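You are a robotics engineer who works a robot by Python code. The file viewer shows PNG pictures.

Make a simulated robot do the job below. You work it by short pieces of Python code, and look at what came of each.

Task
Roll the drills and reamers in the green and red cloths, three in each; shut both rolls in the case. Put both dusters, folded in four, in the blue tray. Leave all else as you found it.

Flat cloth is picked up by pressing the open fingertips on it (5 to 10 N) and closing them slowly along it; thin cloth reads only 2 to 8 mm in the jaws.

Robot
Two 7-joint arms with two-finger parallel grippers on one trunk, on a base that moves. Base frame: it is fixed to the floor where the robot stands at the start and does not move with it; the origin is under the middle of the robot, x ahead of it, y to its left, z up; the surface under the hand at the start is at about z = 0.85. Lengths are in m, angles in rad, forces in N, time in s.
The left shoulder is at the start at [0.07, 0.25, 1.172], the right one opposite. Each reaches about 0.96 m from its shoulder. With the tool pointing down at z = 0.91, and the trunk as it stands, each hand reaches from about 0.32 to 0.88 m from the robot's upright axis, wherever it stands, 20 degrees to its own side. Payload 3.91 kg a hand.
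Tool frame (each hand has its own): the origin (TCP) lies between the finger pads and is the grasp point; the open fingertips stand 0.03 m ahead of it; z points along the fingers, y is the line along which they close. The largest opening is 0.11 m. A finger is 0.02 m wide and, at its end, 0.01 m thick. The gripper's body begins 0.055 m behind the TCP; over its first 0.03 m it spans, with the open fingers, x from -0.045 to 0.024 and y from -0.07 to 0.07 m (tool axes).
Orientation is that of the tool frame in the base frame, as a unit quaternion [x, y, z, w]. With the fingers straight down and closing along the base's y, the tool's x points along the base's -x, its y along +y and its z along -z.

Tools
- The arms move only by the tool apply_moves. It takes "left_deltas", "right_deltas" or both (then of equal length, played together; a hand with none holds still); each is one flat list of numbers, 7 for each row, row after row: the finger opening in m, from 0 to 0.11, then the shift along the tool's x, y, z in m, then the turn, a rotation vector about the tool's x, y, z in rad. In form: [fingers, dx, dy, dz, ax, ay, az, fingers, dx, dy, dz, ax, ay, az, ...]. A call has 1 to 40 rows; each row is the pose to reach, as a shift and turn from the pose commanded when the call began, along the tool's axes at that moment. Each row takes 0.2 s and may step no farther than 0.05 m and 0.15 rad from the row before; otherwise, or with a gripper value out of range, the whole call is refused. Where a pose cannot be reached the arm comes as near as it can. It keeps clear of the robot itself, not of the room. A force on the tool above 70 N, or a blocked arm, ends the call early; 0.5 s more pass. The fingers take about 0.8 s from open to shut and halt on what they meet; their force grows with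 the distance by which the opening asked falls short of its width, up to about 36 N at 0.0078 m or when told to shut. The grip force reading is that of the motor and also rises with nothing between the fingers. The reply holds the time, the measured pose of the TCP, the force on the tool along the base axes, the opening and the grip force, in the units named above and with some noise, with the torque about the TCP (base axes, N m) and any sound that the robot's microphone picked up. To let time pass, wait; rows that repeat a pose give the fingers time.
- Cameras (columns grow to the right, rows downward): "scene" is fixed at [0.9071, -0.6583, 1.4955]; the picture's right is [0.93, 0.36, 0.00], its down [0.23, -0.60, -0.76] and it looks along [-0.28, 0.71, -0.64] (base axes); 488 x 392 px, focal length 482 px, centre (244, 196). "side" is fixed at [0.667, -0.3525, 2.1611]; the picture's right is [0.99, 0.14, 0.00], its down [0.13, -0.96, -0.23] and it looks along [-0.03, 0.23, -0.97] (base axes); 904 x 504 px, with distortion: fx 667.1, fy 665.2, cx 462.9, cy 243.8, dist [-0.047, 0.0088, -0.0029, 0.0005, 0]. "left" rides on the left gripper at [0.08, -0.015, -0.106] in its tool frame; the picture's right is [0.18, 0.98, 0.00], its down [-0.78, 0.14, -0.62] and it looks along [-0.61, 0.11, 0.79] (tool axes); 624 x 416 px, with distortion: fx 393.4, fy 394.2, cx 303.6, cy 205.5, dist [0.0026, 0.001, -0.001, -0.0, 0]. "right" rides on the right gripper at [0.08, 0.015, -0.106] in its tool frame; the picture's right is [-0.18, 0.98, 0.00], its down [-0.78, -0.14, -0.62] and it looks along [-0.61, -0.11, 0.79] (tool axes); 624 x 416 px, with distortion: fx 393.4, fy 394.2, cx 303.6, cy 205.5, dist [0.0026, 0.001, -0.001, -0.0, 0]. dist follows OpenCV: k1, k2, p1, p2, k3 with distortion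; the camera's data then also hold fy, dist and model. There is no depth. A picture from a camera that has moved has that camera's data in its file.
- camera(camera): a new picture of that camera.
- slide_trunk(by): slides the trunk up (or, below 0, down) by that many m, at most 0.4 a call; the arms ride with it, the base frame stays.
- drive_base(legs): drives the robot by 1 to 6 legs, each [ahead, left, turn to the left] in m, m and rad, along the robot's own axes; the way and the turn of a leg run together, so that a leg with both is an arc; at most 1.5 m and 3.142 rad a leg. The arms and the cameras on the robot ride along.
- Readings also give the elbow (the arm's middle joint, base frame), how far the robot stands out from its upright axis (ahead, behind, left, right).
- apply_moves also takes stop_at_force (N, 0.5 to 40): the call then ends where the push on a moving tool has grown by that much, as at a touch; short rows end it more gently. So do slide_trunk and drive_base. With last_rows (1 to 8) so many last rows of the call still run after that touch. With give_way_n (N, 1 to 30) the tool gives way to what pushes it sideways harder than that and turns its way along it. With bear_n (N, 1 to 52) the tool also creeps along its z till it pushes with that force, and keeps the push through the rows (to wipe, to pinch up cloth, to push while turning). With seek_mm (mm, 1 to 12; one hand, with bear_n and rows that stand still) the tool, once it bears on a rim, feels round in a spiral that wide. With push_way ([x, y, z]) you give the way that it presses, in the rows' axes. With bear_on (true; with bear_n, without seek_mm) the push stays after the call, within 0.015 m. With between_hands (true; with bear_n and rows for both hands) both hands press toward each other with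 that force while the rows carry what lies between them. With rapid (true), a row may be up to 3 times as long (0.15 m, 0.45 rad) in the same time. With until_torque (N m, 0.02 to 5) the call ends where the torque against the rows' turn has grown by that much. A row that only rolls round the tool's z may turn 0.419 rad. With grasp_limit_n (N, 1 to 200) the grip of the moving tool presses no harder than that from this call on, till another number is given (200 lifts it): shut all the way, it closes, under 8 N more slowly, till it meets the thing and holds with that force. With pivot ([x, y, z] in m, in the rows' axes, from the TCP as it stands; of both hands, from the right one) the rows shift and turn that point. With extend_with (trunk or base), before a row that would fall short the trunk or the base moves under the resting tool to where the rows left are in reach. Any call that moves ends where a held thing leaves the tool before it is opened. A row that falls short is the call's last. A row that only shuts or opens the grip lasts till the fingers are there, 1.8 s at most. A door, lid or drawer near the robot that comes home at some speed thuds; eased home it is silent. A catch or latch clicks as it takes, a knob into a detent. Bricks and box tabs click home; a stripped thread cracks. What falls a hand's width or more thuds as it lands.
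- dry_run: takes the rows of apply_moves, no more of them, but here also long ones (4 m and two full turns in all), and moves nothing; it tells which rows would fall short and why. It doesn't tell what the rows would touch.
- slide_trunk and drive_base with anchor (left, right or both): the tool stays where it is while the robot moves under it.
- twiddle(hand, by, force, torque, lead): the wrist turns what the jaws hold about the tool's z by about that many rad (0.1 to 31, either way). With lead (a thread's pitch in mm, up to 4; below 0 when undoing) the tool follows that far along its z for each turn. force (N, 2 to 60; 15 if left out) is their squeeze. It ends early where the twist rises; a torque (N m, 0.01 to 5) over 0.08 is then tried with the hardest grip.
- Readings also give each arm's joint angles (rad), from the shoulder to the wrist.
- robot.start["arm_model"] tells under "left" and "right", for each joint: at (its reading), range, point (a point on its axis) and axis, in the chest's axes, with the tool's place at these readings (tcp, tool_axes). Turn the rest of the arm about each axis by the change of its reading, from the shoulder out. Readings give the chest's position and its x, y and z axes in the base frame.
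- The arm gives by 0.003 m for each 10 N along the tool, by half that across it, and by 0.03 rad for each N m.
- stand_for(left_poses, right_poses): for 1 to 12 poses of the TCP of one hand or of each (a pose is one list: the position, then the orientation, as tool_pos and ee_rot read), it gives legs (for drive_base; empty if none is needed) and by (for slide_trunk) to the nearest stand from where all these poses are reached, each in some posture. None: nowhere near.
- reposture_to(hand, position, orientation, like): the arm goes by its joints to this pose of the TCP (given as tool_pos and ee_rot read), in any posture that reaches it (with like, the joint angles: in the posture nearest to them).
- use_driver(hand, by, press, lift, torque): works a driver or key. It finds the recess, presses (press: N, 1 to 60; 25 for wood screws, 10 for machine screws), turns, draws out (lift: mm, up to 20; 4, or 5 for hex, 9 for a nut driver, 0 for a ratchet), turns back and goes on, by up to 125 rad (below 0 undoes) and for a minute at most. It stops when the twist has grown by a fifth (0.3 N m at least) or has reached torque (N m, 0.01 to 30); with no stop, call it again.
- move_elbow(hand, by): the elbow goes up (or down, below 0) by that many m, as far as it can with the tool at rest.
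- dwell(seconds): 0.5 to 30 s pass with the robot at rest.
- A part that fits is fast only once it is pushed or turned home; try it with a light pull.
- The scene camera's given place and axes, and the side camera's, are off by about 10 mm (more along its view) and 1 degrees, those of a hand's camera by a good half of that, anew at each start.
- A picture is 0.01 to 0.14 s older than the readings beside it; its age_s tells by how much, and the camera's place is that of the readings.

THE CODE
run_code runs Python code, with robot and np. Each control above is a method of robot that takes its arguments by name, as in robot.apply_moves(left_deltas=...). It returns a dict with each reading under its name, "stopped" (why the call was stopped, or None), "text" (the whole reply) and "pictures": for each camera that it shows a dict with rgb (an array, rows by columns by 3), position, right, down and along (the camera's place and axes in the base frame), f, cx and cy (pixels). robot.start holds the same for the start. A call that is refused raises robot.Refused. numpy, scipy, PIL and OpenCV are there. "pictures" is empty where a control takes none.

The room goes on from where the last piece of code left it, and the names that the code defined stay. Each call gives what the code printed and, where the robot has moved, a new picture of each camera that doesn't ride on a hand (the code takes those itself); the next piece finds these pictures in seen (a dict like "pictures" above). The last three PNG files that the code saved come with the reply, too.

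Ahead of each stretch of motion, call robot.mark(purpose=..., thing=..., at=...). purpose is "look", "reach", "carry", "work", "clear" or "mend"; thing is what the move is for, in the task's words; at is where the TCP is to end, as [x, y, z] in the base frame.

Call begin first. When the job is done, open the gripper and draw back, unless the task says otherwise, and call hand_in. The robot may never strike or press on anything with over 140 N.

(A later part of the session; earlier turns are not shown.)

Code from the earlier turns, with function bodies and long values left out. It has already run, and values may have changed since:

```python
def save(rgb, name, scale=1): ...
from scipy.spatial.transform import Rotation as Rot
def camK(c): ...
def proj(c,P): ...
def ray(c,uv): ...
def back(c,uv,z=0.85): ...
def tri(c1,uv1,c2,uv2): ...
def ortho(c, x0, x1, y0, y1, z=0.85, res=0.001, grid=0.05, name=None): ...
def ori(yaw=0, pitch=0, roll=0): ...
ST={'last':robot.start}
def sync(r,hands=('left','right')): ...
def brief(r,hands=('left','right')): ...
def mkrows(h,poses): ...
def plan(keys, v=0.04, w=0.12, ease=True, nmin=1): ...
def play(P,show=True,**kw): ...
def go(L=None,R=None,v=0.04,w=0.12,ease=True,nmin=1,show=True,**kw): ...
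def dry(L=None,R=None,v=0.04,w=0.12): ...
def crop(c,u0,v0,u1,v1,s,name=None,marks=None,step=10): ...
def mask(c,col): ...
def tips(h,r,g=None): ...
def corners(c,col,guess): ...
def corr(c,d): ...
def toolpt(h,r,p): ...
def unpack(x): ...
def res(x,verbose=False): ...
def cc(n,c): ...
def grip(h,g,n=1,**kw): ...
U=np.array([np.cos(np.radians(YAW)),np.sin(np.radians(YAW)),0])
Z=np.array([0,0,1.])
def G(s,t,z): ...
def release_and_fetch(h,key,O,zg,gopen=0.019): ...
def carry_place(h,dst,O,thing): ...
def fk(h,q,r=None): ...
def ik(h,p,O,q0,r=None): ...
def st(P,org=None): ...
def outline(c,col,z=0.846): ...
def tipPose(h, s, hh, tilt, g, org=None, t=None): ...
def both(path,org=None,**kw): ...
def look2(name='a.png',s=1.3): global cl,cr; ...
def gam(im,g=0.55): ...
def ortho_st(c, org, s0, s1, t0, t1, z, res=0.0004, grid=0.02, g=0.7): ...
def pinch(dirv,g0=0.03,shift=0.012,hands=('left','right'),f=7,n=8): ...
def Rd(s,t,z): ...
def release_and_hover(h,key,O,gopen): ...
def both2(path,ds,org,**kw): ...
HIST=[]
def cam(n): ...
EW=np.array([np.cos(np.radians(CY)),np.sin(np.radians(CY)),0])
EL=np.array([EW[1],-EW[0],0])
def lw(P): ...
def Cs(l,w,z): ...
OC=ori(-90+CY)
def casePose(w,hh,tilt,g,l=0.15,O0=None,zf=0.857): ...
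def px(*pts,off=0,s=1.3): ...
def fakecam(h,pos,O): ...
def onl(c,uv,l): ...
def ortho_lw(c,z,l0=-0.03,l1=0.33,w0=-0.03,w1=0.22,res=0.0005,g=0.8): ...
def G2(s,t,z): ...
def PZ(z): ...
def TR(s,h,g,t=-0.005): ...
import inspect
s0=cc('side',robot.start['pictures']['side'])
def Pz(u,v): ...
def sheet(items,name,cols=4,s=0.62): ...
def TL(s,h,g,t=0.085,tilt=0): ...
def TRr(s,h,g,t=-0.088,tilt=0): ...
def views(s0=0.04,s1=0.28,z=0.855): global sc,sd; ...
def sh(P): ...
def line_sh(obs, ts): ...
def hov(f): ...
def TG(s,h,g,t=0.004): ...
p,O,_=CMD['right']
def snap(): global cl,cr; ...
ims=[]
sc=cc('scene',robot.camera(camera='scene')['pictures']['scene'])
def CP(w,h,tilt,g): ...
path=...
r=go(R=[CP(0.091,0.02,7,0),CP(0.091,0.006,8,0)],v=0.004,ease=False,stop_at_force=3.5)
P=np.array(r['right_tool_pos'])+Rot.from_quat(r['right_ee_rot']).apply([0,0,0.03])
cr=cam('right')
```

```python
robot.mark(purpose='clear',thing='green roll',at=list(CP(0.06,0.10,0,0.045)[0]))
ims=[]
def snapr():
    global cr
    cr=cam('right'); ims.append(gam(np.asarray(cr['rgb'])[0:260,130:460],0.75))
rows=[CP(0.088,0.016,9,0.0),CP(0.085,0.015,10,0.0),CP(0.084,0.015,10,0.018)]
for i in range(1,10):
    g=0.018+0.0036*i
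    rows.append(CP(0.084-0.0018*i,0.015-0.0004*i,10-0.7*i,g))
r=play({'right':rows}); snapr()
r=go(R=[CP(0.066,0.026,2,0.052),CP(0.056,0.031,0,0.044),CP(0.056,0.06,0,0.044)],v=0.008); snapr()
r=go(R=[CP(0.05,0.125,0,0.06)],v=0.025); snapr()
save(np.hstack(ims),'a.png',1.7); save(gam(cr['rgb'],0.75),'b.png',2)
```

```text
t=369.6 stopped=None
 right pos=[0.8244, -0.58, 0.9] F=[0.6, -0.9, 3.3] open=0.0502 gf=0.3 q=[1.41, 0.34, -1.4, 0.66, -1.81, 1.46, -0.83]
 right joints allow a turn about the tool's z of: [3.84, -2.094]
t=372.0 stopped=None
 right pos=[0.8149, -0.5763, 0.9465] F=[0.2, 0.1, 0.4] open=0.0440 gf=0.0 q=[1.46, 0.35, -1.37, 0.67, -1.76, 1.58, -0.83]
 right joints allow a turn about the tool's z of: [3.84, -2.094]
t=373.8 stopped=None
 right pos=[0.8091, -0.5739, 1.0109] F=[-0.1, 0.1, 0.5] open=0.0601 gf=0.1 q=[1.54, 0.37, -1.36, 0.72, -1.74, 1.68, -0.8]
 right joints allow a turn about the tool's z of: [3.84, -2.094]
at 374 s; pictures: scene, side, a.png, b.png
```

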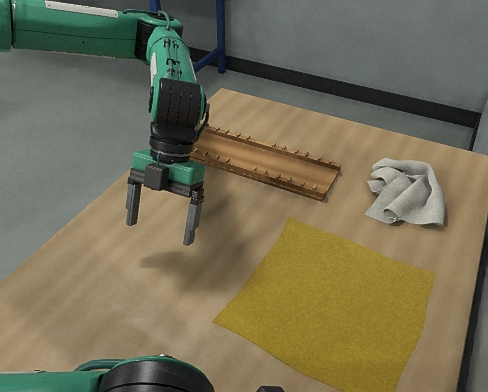

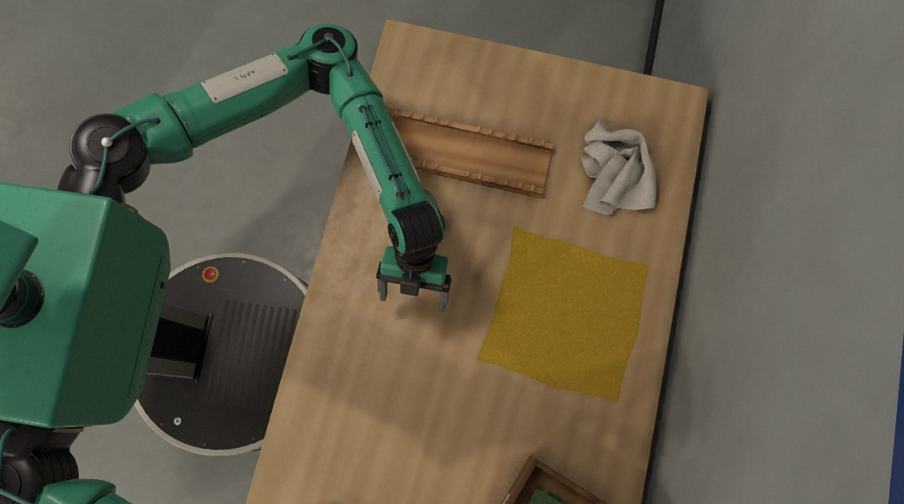

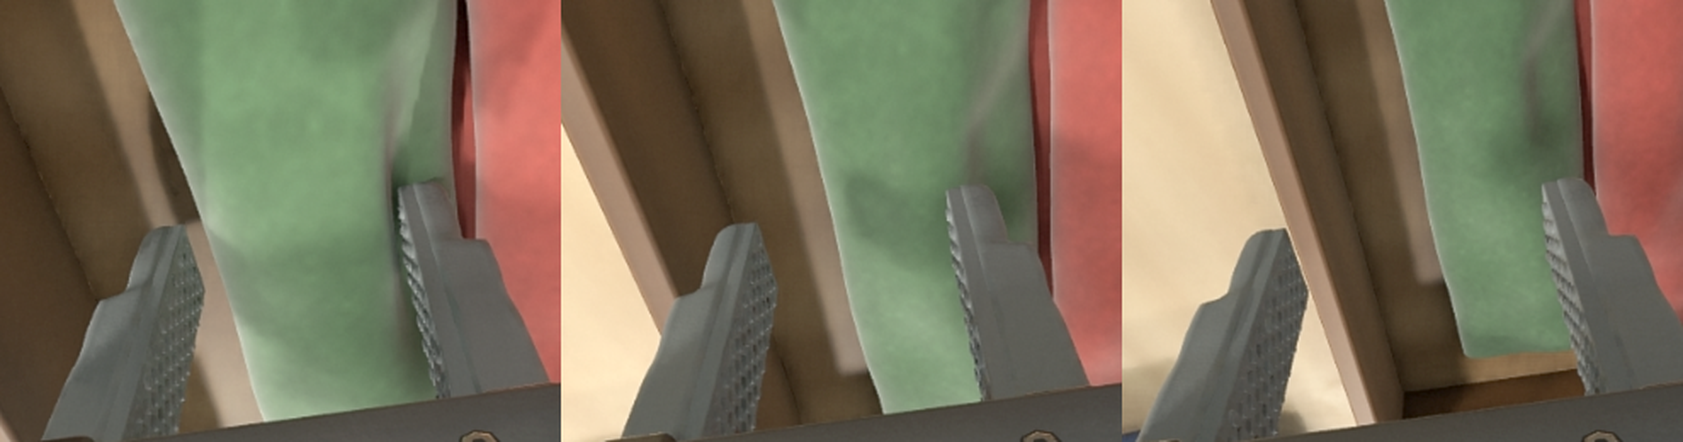

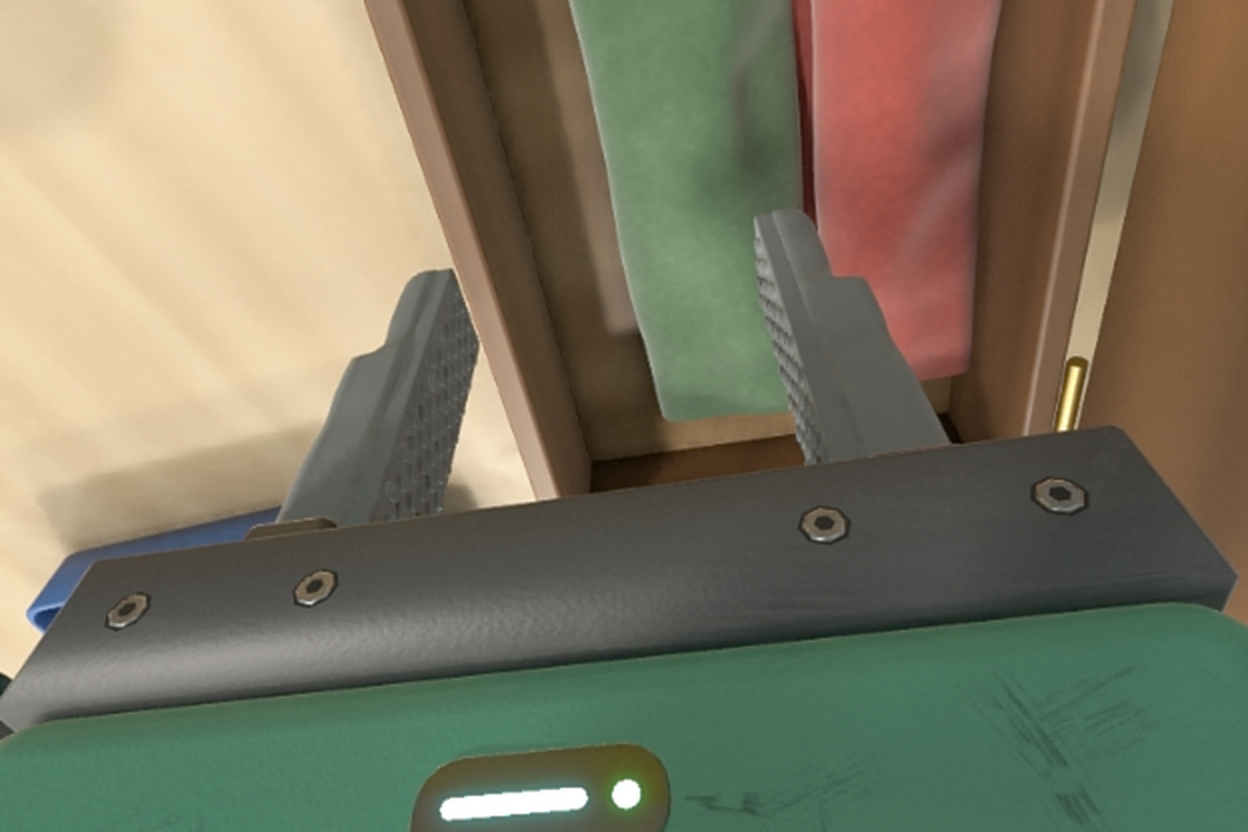

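```python
print([k for k in robot.start['pictures']])
L=[robot.start['pictures'][k]['rgb'] for k in robot.start['pictures'] if k in('right',)]
for k in ('cr1','cr_tray'):
    if k in globals(): L.append(globals()[k]['rgb'])
L.append([c for n,t,c in HIST if abs(t-184.7)<0.1 and n=='right'][0]['rgb'])
L=[gam(np.asarray(x),0.7) for x in L]
while len(L)<4: L.append(np.zeros_like(L[0]))
save(np.vstack([np.hstack(L[:2]),np.hstack(L[2:4])]),'a.png',1.4)
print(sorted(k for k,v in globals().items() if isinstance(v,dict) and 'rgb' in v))
print(ST['last']['text'])
```

```text
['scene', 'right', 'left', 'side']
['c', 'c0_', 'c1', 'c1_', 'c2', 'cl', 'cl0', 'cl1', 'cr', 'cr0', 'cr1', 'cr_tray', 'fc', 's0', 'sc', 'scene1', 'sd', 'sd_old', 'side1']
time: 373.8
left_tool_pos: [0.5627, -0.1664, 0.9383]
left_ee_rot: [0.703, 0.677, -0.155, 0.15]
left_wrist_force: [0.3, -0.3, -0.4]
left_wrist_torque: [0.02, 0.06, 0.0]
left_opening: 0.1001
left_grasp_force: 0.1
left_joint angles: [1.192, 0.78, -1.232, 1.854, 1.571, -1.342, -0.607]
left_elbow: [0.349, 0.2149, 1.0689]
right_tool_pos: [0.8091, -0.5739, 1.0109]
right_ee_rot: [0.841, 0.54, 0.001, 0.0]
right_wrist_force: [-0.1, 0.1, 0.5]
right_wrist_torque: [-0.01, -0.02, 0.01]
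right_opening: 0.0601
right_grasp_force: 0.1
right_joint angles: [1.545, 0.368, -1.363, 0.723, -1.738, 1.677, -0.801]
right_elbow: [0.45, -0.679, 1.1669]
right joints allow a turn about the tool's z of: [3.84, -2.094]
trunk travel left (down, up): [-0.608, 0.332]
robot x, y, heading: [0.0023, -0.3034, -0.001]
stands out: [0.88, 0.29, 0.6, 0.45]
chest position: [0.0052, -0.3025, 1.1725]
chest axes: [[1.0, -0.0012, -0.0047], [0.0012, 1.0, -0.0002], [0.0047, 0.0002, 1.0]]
at 374 s; pictures: a.png
```

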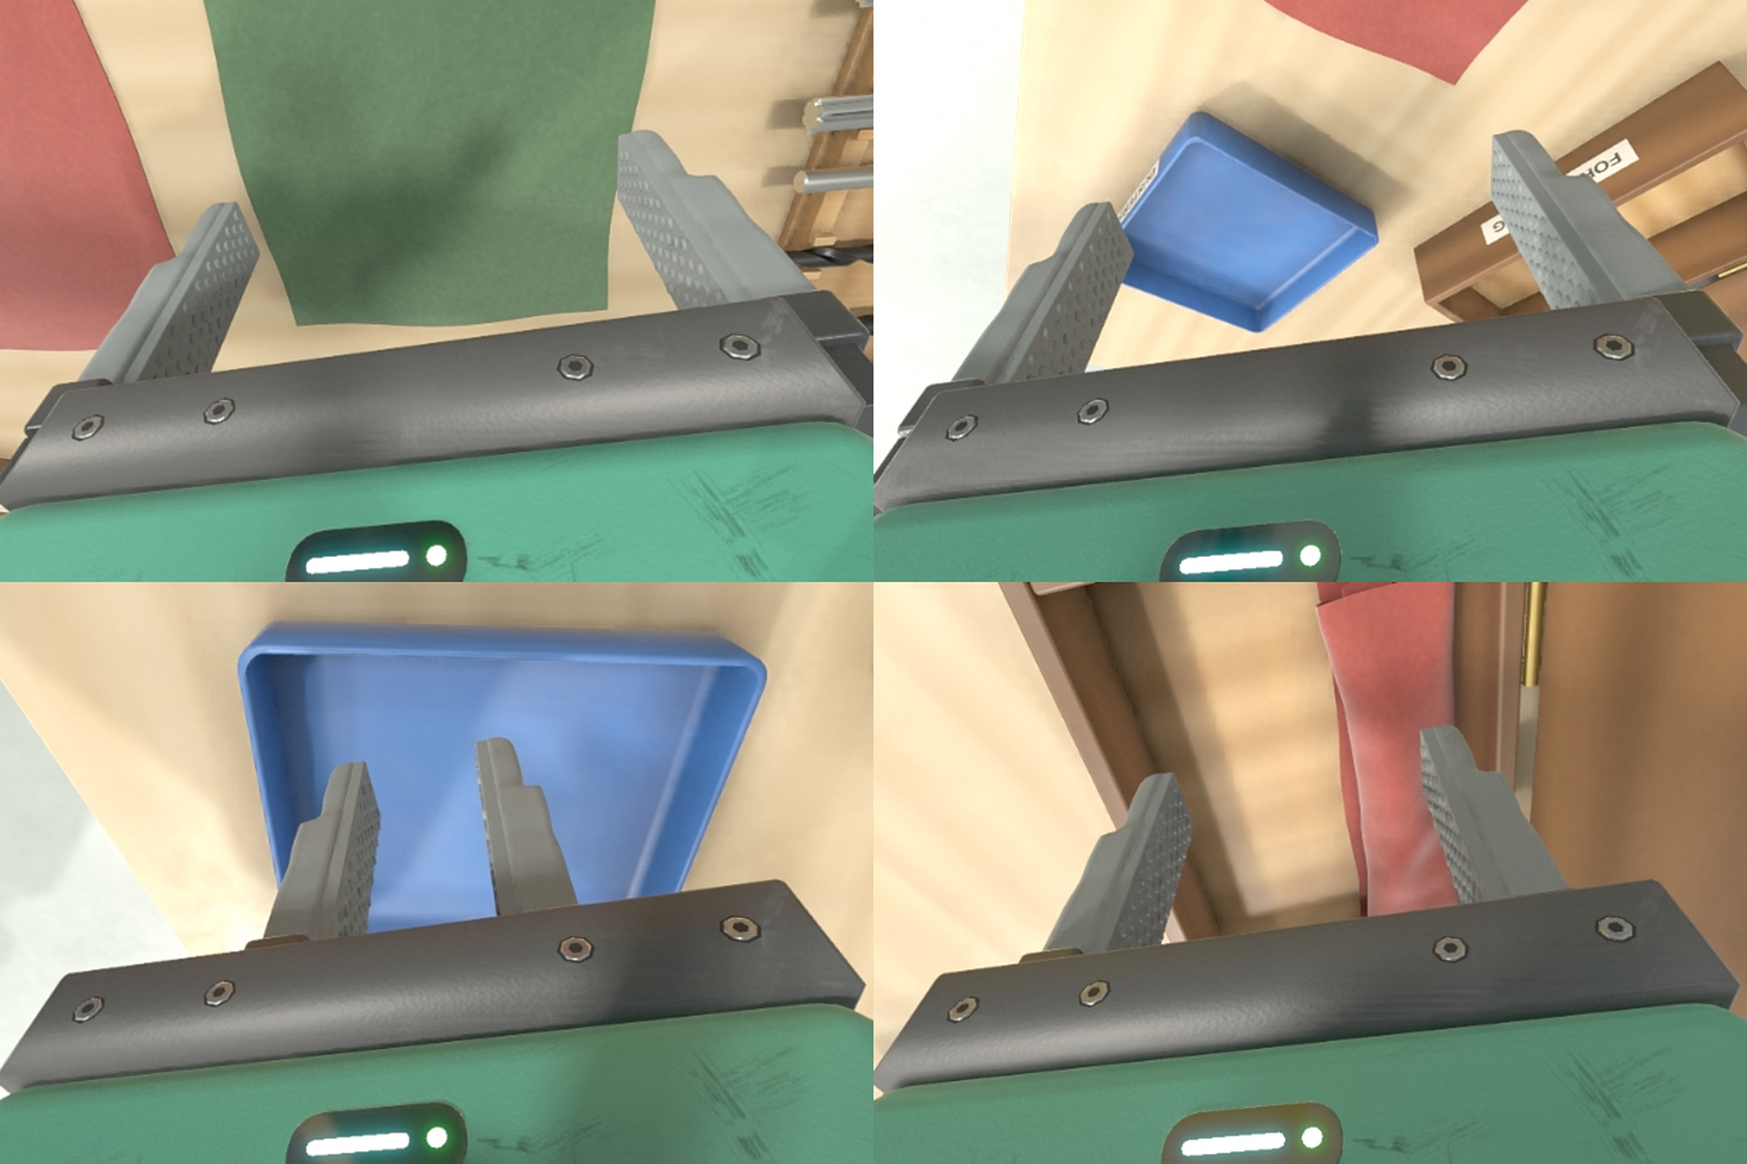

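```python
def pq(P,O): return list(map(float,P))+list(map(float,O.as_quat()))
def LP(w,z,tilt,g,l=0.12):
    O=Rot.from_rotvec(EL*np.radians(tilt))*OC
    return (Cs(l,w,z)-O.apply([0,0,0.03]),O,g)
Rp=[pq(*LP(0.25,1.07,25,0)[:2]),pq(*LP(0.22,1.13,25,0)[:2]),pq(*LP(0.1,1.07,25,0)[:2]),pq(*LP(0.02,0.93,25,0)[:2]),pq([0.84,-0.25,0.88],ori(-98)),pq([0.84,-0.25,1.05],ori(-98))]
Lp=[pq([0.87,-0.05,0.88],ori(-98)),pq([0.87,-0.05,1.05],ori(-98))]
r=robot.stand_for(left_poses=Lp,right_poses=Rp); print(r['text'] if isinstance(r,dict) else r)
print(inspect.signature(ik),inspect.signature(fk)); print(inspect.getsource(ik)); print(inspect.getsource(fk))
print(robot.start['arm_model']['right'])
```

```text
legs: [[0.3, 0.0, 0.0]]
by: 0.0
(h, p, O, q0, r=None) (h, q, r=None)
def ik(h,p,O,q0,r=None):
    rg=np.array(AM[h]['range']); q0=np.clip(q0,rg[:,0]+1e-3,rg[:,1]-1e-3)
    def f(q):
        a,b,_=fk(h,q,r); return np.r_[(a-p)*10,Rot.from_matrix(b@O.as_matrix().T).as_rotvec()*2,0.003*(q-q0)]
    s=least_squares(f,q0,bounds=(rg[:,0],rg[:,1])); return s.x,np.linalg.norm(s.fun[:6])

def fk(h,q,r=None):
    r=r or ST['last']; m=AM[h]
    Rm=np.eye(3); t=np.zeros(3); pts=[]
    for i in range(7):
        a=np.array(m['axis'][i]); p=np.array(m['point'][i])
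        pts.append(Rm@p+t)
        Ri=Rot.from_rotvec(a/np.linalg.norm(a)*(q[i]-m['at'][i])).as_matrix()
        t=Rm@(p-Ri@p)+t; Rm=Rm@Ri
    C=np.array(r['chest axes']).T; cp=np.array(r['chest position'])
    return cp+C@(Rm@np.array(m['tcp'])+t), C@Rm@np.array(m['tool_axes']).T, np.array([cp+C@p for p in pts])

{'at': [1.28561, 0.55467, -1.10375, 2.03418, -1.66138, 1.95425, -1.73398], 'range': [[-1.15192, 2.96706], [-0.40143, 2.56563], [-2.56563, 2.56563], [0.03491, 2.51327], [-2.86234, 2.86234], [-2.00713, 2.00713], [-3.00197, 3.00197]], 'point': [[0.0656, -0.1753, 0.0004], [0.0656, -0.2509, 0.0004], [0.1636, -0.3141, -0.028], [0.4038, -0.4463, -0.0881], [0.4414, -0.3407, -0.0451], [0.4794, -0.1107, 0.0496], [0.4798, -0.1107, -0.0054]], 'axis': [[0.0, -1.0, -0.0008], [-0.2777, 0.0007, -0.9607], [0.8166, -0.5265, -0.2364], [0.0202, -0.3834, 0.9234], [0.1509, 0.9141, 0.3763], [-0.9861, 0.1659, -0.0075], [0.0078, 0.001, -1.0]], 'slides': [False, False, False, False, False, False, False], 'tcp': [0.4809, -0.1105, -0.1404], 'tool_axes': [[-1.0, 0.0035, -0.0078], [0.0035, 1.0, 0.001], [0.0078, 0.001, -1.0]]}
at 374 s; pictures: scene, side
```

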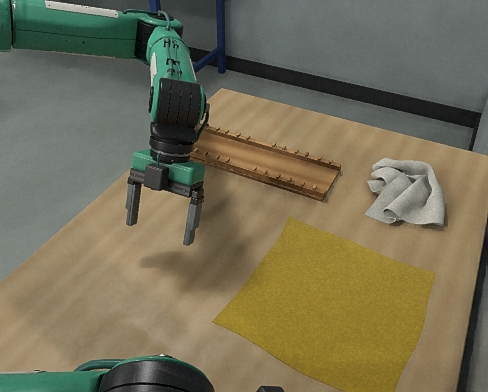

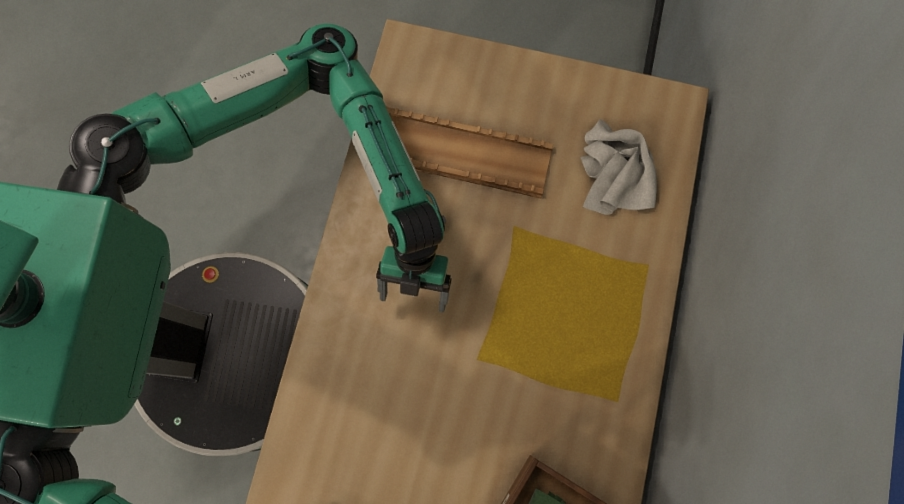

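```python
sd=cc('side',seen['side'])
save(np.hstack([gam(np.asarray(s0['rgb'])[0:504,60:380],0.6),gam(np.asarray(sd['rgb'])[0:504,60:380],0.6)]),'a.png',2.2)
print(robot.start['text'] if 'text' in robot.start else '')
for z in (0.2,0.3): print(z,back(sd,(207,345),z))
for z in (0.8,0.9,1.0,1.1,1.2): print(z,back(sd,(160,300),z),back(sd,(137,410),z))
```

```text
time: 0.0
left_tool_pos: [0.5102, 0.3287, 1.0549]
left_ee_rot: [-0.004, 1.0, 0.0, -0.001]
left_wrist_force: [0.0, 0.0, 0.0]
left_wrist_torque: [0.0, 0.0, 0.0]
left_opening: 0.11
left_grasp_force: 0.1
left_joint angles: [1.159, 1.007, -0.838, 2.004, 1.524, -2.002, 0.915]
left_elbow: [0.2831, 0.5801, 1.0939]
right_tool_pos: [0.4886, -0.109, 1.0271]
right_ee_rot: [0.002, 1.0, 0.0, 0.0]
right_wrist_force: [0.0, 0.0, 0.0]
right_wrist_torque: [0.0, 0.0, 0.0]
right_opening: 0.11
right_grasp_force: 0.0
right_joint angles: [1.286, 0.555, -1.103, 2.035, -1.662, 1.955, -1.735]
right_elbow: [0.4081, -0.445, 1.082]
trunk travel left (down, up): [-0.607, 0.333]
robot x, y, heading: [0.0052, 0.0001, -0.0]
stands out: [0.57, 0.29, 0.67, 0.52]
chest position: [0.0043, 0.0008, 1.1715]
chest axes: [[1.0, 0.0, -0.0037], [0.0, 1.0, -0.0008], [0.0037, 0.0008, 1.0]]
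0.2 [[-0.07890005 -0.29586553  0.2       ]]
0.3 [[-0.0406844  -0.29848732  0.3       ]]
0.8 [[ 0.03330608 -0.23491563  0.8       ]] [[ 0.03793696 -0.45902952  0.8       ]]
0.9 [[ 0.08014777 -0.24318661  0.9       ]] [[ 0.08443749 -0.45078967  0.9       ]]
1.0 [[ 0.12698947 -0.2514576   1.        ]] [[ 0.13093802 -0.44254981  1.        ]]
1.1 [[ 0.17383116 -0.25972859  1.1       ]] [[ 0.17743855 -0.43430996  1.1       ]]
1.2 [[ 0.22067285 -0.26799957  1.2       ]] [[ 0.22393908 -0.4260701   1.2       ]]
at 374 s; pictures: a.png
```

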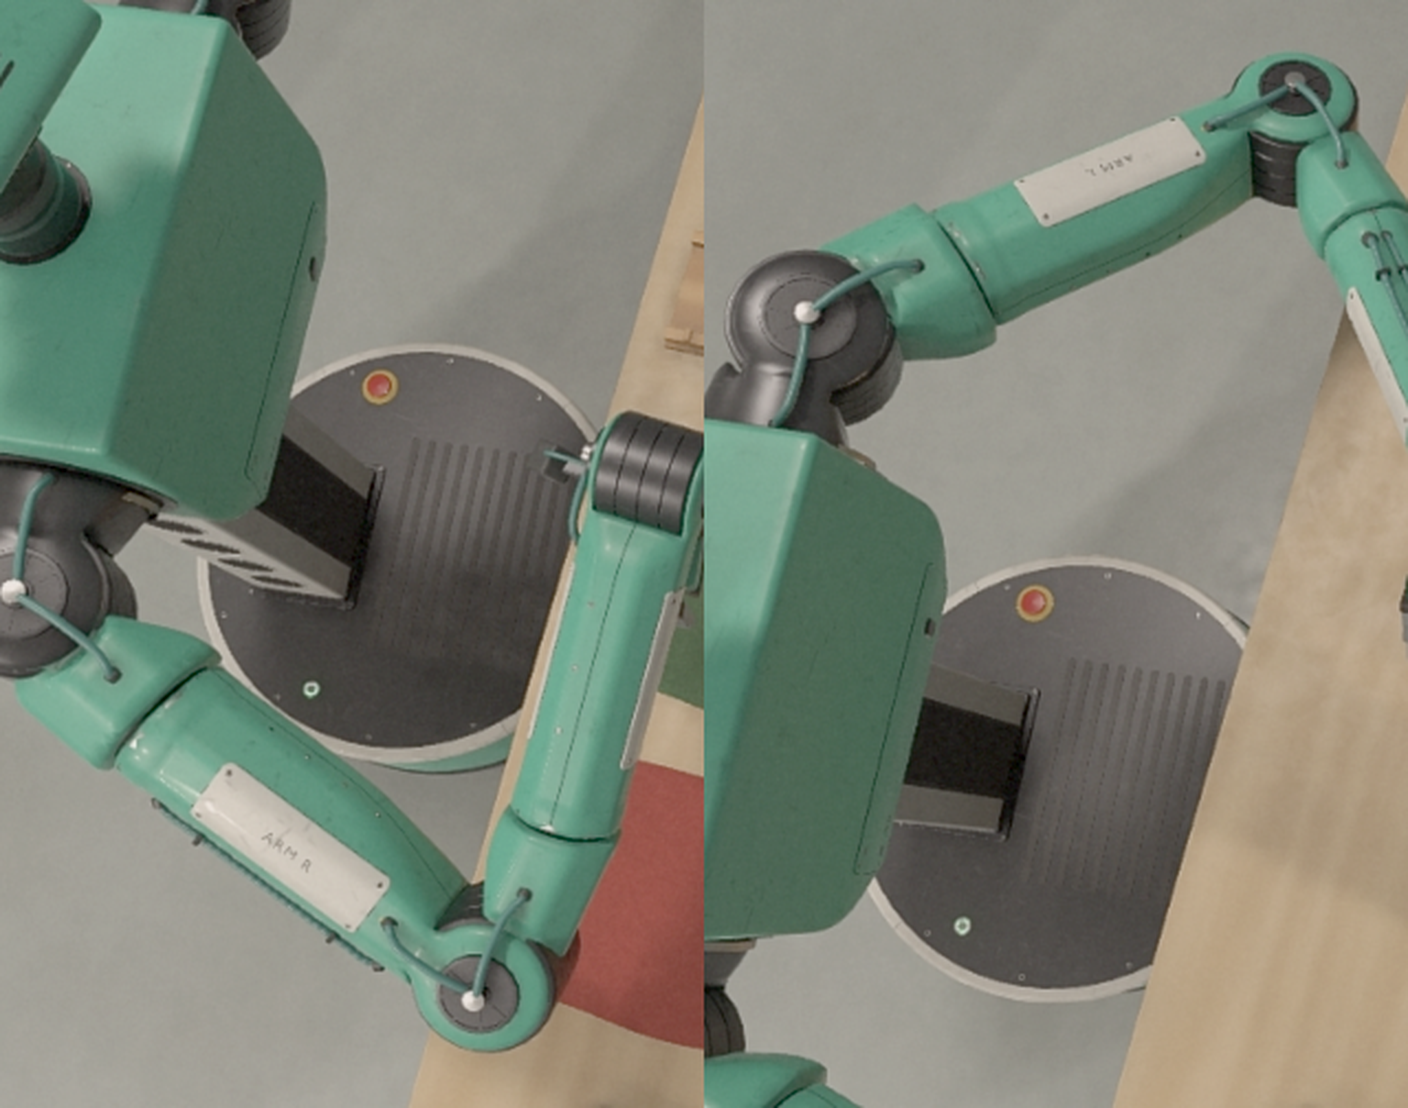

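```python
def px0(u,v): return (60+u/2.2,v/2.2)
def px1(u,v): return (60+(u-704)/2.2,v/2.2)
s0s=dict(s0); s0s['position']=np.array(s0['position'])+np.array([-0.001,-0.3034,0])
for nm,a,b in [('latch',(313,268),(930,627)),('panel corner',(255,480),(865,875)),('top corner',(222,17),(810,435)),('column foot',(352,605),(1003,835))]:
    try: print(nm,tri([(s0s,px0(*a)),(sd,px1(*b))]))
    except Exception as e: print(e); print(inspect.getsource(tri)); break
def fake(dx,dy=0,dz=0):
    r=dict(ST['last']); r['chest position']=list(np.array(ST['last']['chest position'])+[dx,dy,dz]); return r
qR=np.array(ST['last']['right_joint angles']); qL=np.array(ST['last']['left_joint angles'])
for dx in (0.15,0.2):
    for h,Ps,q0 in (('right',Rp,qR),('left',Lp,qL)):
        for P in Ps:
            q,e=ik(h,np.array(P[:3]),Rot.from_quat(P[3:]),q0,fake(dx)); print(dx,h,np.round(P[:3],3),round(e,3),np.round(q,2))
```

```text
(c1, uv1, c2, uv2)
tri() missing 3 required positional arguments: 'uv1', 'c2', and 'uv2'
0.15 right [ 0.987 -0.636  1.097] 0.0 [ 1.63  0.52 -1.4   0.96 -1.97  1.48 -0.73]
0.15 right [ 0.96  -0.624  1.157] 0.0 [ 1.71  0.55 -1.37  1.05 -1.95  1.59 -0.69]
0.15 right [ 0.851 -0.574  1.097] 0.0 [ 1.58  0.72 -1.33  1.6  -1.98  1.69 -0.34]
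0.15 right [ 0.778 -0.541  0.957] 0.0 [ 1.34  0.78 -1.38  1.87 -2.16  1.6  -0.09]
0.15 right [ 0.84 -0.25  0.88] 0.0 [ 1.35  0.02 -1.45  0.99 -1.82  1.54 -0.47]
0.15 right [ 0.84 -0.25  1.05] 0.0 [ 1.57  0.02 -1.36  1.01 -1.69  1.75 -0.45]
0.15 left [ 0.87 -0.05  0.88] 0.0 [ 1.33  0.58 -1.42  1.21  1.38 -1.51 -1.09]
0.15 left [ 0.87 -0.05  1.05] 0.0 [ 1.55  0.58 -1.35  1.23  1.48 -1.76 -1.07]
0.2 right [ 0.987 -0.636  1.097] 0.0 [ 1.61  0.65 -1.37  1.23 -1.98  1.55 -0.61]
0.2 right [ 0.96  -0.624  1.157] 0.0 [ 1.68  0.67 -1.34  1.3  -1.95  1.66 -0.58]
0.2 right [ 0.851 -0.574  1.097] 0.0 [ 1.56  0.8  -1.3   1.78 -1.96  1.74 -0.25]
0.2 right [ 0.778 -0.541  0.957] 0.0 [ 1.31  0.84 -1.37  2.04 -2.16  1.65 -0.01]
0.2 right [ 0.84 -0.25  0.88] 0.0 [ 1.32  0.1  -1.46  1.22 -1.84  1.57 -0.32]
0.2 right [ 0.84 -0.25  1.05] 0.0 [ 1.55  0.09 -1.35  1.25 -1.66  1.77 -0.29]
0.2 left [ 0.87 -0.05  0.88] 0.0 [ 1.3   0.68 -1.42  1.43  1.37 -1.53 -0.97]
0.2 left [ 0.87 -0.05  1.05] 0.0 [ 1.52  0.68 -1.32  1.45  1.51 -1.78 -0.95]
at 374 s; pictures: none, as the robot has not moved
```

```python
for nm,a,b in [('latch',(313,268),(930,627)),('panel corner',(255,480),(865,875)),('top corner',(222,17),(810,435)),('column foot',(352,605),(1003,835))]:
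    print(nm,np.round(tri(s0s,[px0(*a)],sd,[px1(*b)]),3))
```

```text
latch [[ 0.143 -0.228  1.036  0.   ]]
panel corner [[ 0.152 -0.419  1.068  0.   ]]
top corner [[ 1.450e-01 -1.420e-01  1.268e+00  1.000e-03]]
column foot [[-0.065 -0.397  0.26   0.003]]
at 374 s; pictures: none, as the robot has not moved
```

```python
robot.mark(purpose='reach',thing='case lid',at=list(LP(0.22,1.13,25,0.05)[0]))
r=robot.drive_base(legs=[[0.17,0,0]],anchor='right'); ST['last']=r; sync(r); brief(r); print(r['robot x, y, heading'])
path=[LP(0.06,1.06,8,0.06,l=0.10),LP(0.12,1.14,25,0.06,l=0.04)]
dry(R=path)
```

```text
t=378.1 stopped=None
 left pos=[0.7321, -0.1668, 0.9381] F=[0.2, -0.5, -0.3] open=0.1001 gf=0.1 q=[1.19, 0.78, -1.23, 1.85, 1.57, -1.34, -0.61]
 right pos=[0.8082, -0.5739, 1.0112] F=[0.0, -0.1, 0.3] open=0.0601 gf=0.1 q=[1.45, 0.78, -1.31, 1.6, -1.66, 1.74, -0.34]
[0.1677, -0.3028, 0.001]
6 rows: every row is in reach
at 378 s; pictures: scene, side
```

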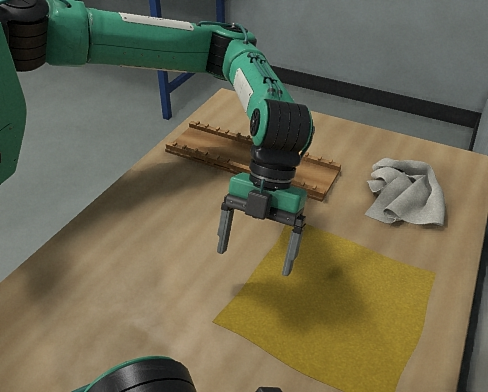

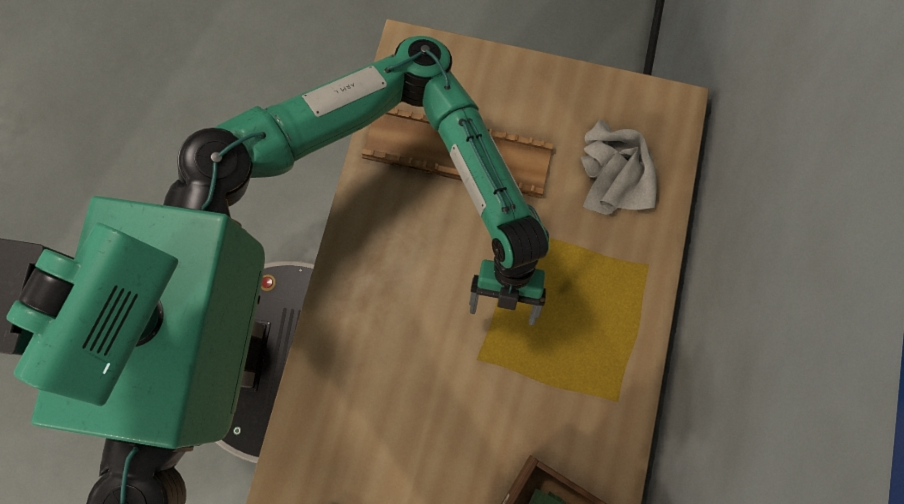

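```python
r=go(R=[LP(0.07,1.05,8,0.07,l=0.08)],v=0.03,show=False); cA=cam('right')
r=go(R=[LP(0.16,1.125,25,0.07,l=0.07)],v=0.03); cB=cam('right')
save(gam(cA['rgb'],0.75),'a.png',2); save(gam(cB['rgb'],0.75),'b.png',2)
```

```text
t=381.0 stopped=None
 right pos=[0.9261, -0.5533, 1.1525] F=[0.2, 0.1, 0.3] open=0.0711 gf=0.0 q=[1.69, 0.57, -1.35, 1.34, -1.95, 1.7, -0.45]
 right joints allow a turn about the tool's z of: [3.665, -2.443]
at 381 s; pictures: scene, side, a.png, b.png
```

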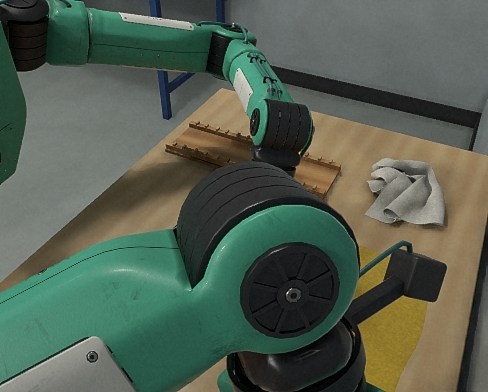

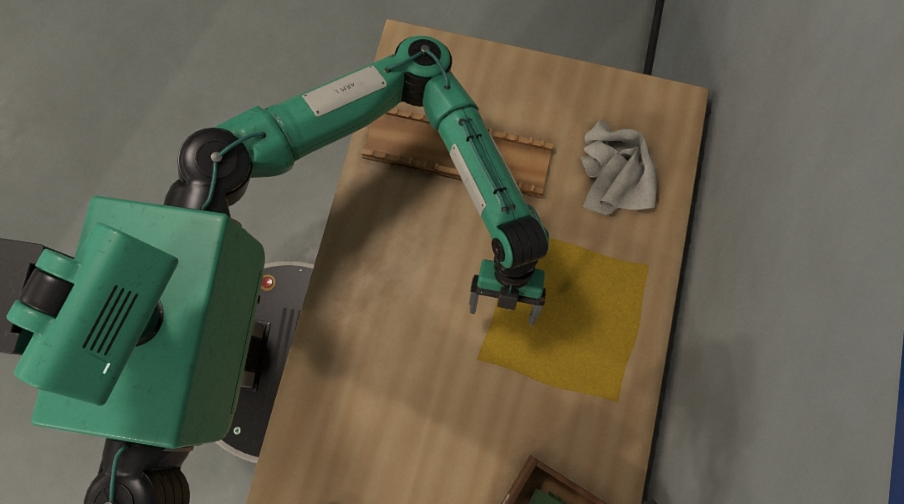

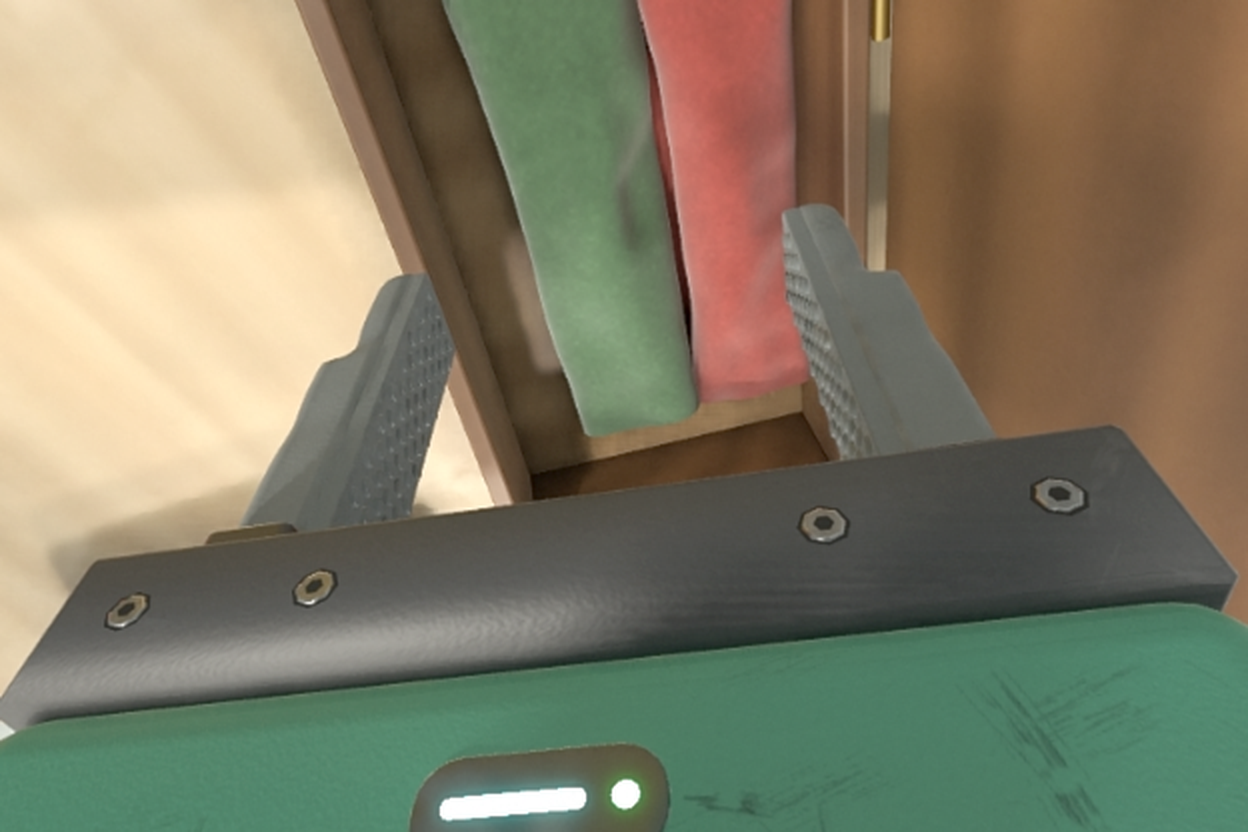

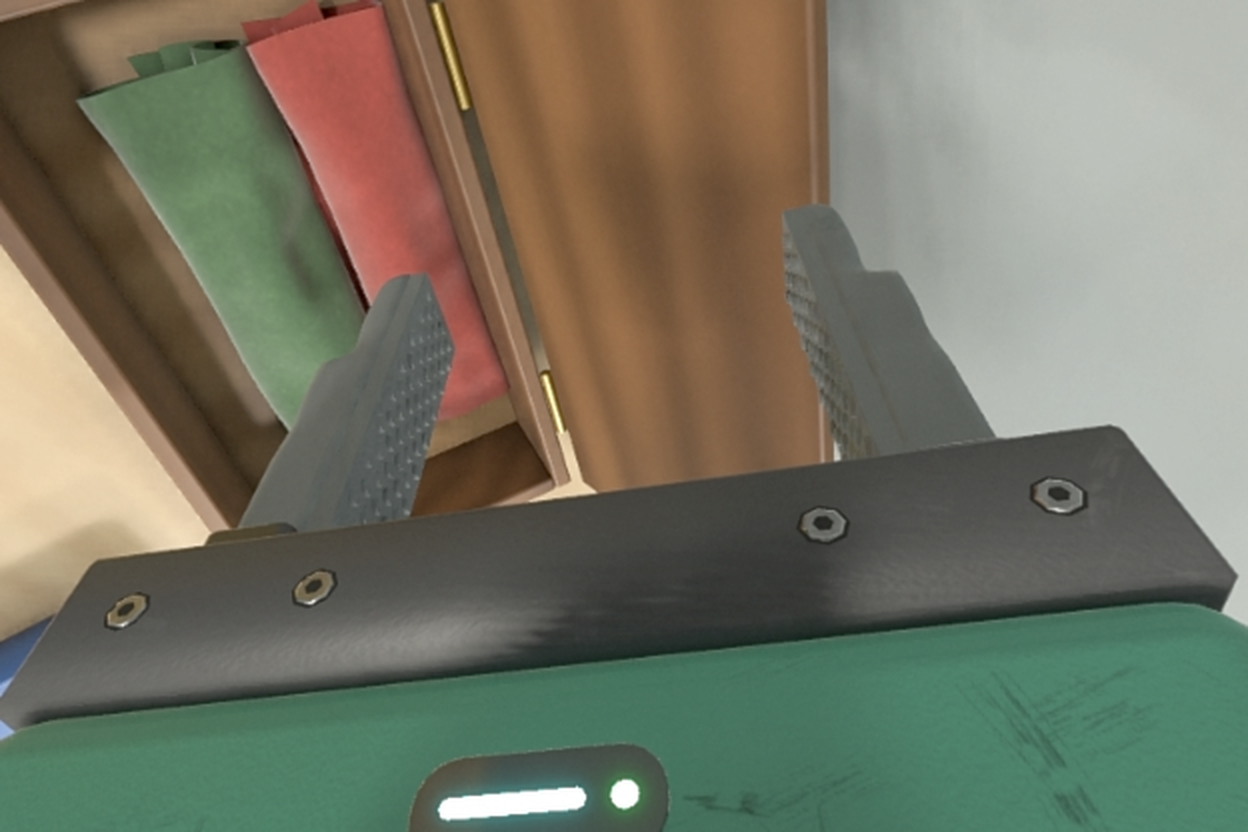

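```python
def wz(c,uv):
    o,v=ray(c,[uv]); v=v[0]
    return np.array([(o-Cs(0,0,0))@EW,o[2]]),np.array([v@EW,v[2]]),(o-Cs(0,0,0))@EL,v@EL
def meet(a,b):
    t=np.linalg.solve(np.c_[a[1],-b[1]],b[0]-a[0]); return a[0]+a[1]*t[0], a[2]+a[3]*t[0], b[2]+b[3]*t[1]
h2=lambda u,v:(u/2,v/2)
c184=[c for n,t,c in HIST if abs(t-184.7)<0.1 and n=='right'][0]
c373=[c for n,t,c in HIST if abs(t-373.8)<0.2 and n=='right'][-1]
print('hinge A/B',meet(wz(cA,h2(880,38)),wz(cB,h2(464,106))))
print('hinge2 373/B',meet(wz(c373,h2(1076,362)),wz(cB,h2(545,374))))
print('hinge1 end 3D',np.round(lw(tri(cA,[h2(880,38)],cB,[h2(464,106)])[0,:3]),4),tri(cA,[h2(880,38)],cB,[h2(464,106)]))
T=tri(c373,[h2(1076,360)],cB,[h2(545,372)]); print(lw(T[0,:3]),T)
for nm,uv in [('top in a',(806,5)),('top in b',(812,200)),('top in c',(820,455)),('top out a',(826,5)),('top out b',(830,200)),('top out c',(835,455)),('lid bottom',(500,180))]:
    o,d,_,_=wz(cB,h2(*uv)); print(nm,np.round(o,4),np.round(np.degrees(np.arctan2(d[0],-d[1])),2))
for c,uv in [(cA,(298,5)),(cA,(492,500)),(cB,(2,240)),(cB,(212,530)),(c373,(365,5)),(c373,(535,495))]:
    print('front rim outer',[np.round(lw(back(c,h2(*uv),z)[0]),4).tolist() for z in (0.91,0.92)])
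save(gam(np.asarray(cB['rgb'])[0:120,20:260],0.7),'a.png',6)
save(gam(np.asarray(cB['rgb'])[150:270,230:440],0.7),'b.png',6)
```

```text
hinge A/B (array([0.18500548, 0.91600344]), np.float64(0.08412877457240242), np.float64(0.08392416232474706))
hinge2 373/B (array([0.18893654, 0.91034272]), np.float64(0.2312328575880032), np.float64(0.23043914294046064))
hinge1 end 3D [[0.084 0.185]] [[ 9.54725856e-01 -5.81897392e-01  9.16042916e-01  1.97518549e-04]]
[[0.2305 0.1894]] [[ 0.8977095  -0.71692099  0.90936459  0.00108977]]
top in a [0.1127 1.2613] 35.48
top in b [0.1127 1.2613] 35.62
top in c [0.1127 1.2613] 35.91
top out a [0.1127 1.2613] 36.72
top out b [0.1127 1.2613] 36.92
top out c [0.1127 1.2613] 37.27
lid bottom [0.1127 1.2613] 12.88
front rim outer [[[0.0362, -0.0011]], [[0.035, 0.0011]]]
front rim outer [[[0.2555, 0.001]], [[0.2466, 0.0032]]]
front rim outer [[[0.0819, 0.002]], [[0.0794, 0.0051]]]
front rim outer [[[0.2419, 0.0038]], [[0.2348, 0.0069]]]
front rim outer [[[0.0889, -0.0025]], [[0.0875, 0.0006]]]
front rim outer [[[0.2585, -0.0003]], [[0.2492, 0.0027]]]
at 381 s; pictures: a.png, b.png
```

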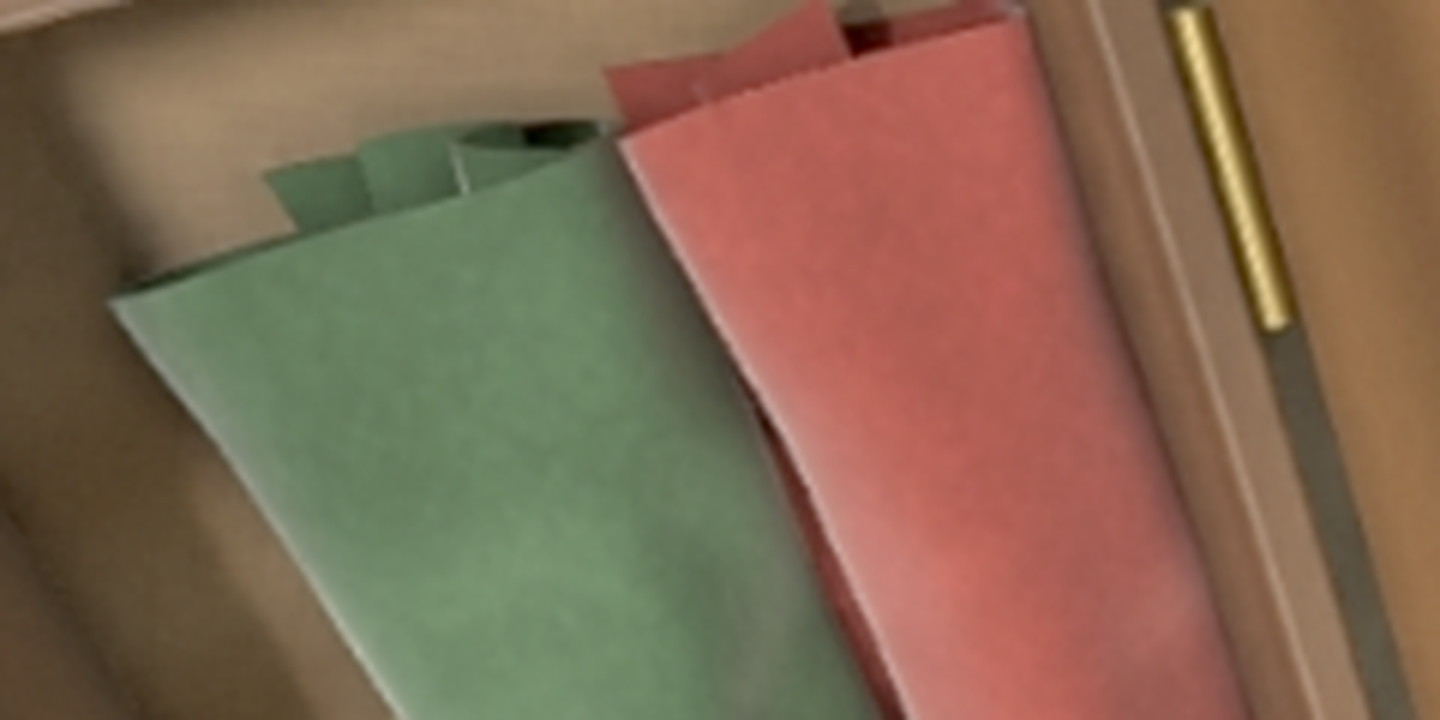

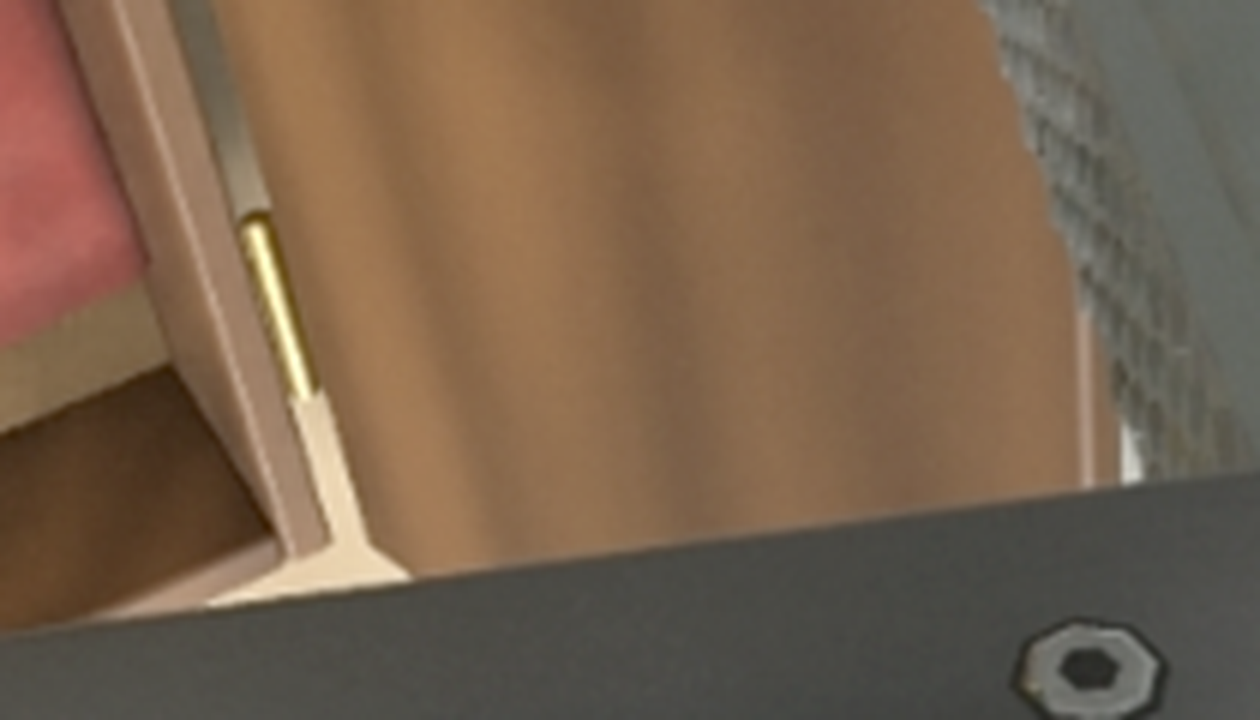

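```python
r=go(R=[LP(0.226,1.12,18,0.05,l=0.12)],v=0.025); cC=cam('right')
save(gam(cC['rgb'],0.75),'a.png',2)
```

```text
t=382.1 stopped=None
 right pos=[0.9685, -0.6281, 1.1488] F=[0.2, 0.3, 0.6] open=0.0499 gf=0.1 q=[1.7, 0.55, -1.34, 1.02, -1.88, 1.68, -0.72]
 right joints allow a turn about the tool's z of: [3.84, -2.269]
at 382 s; pictures: scene, side, a.png
```

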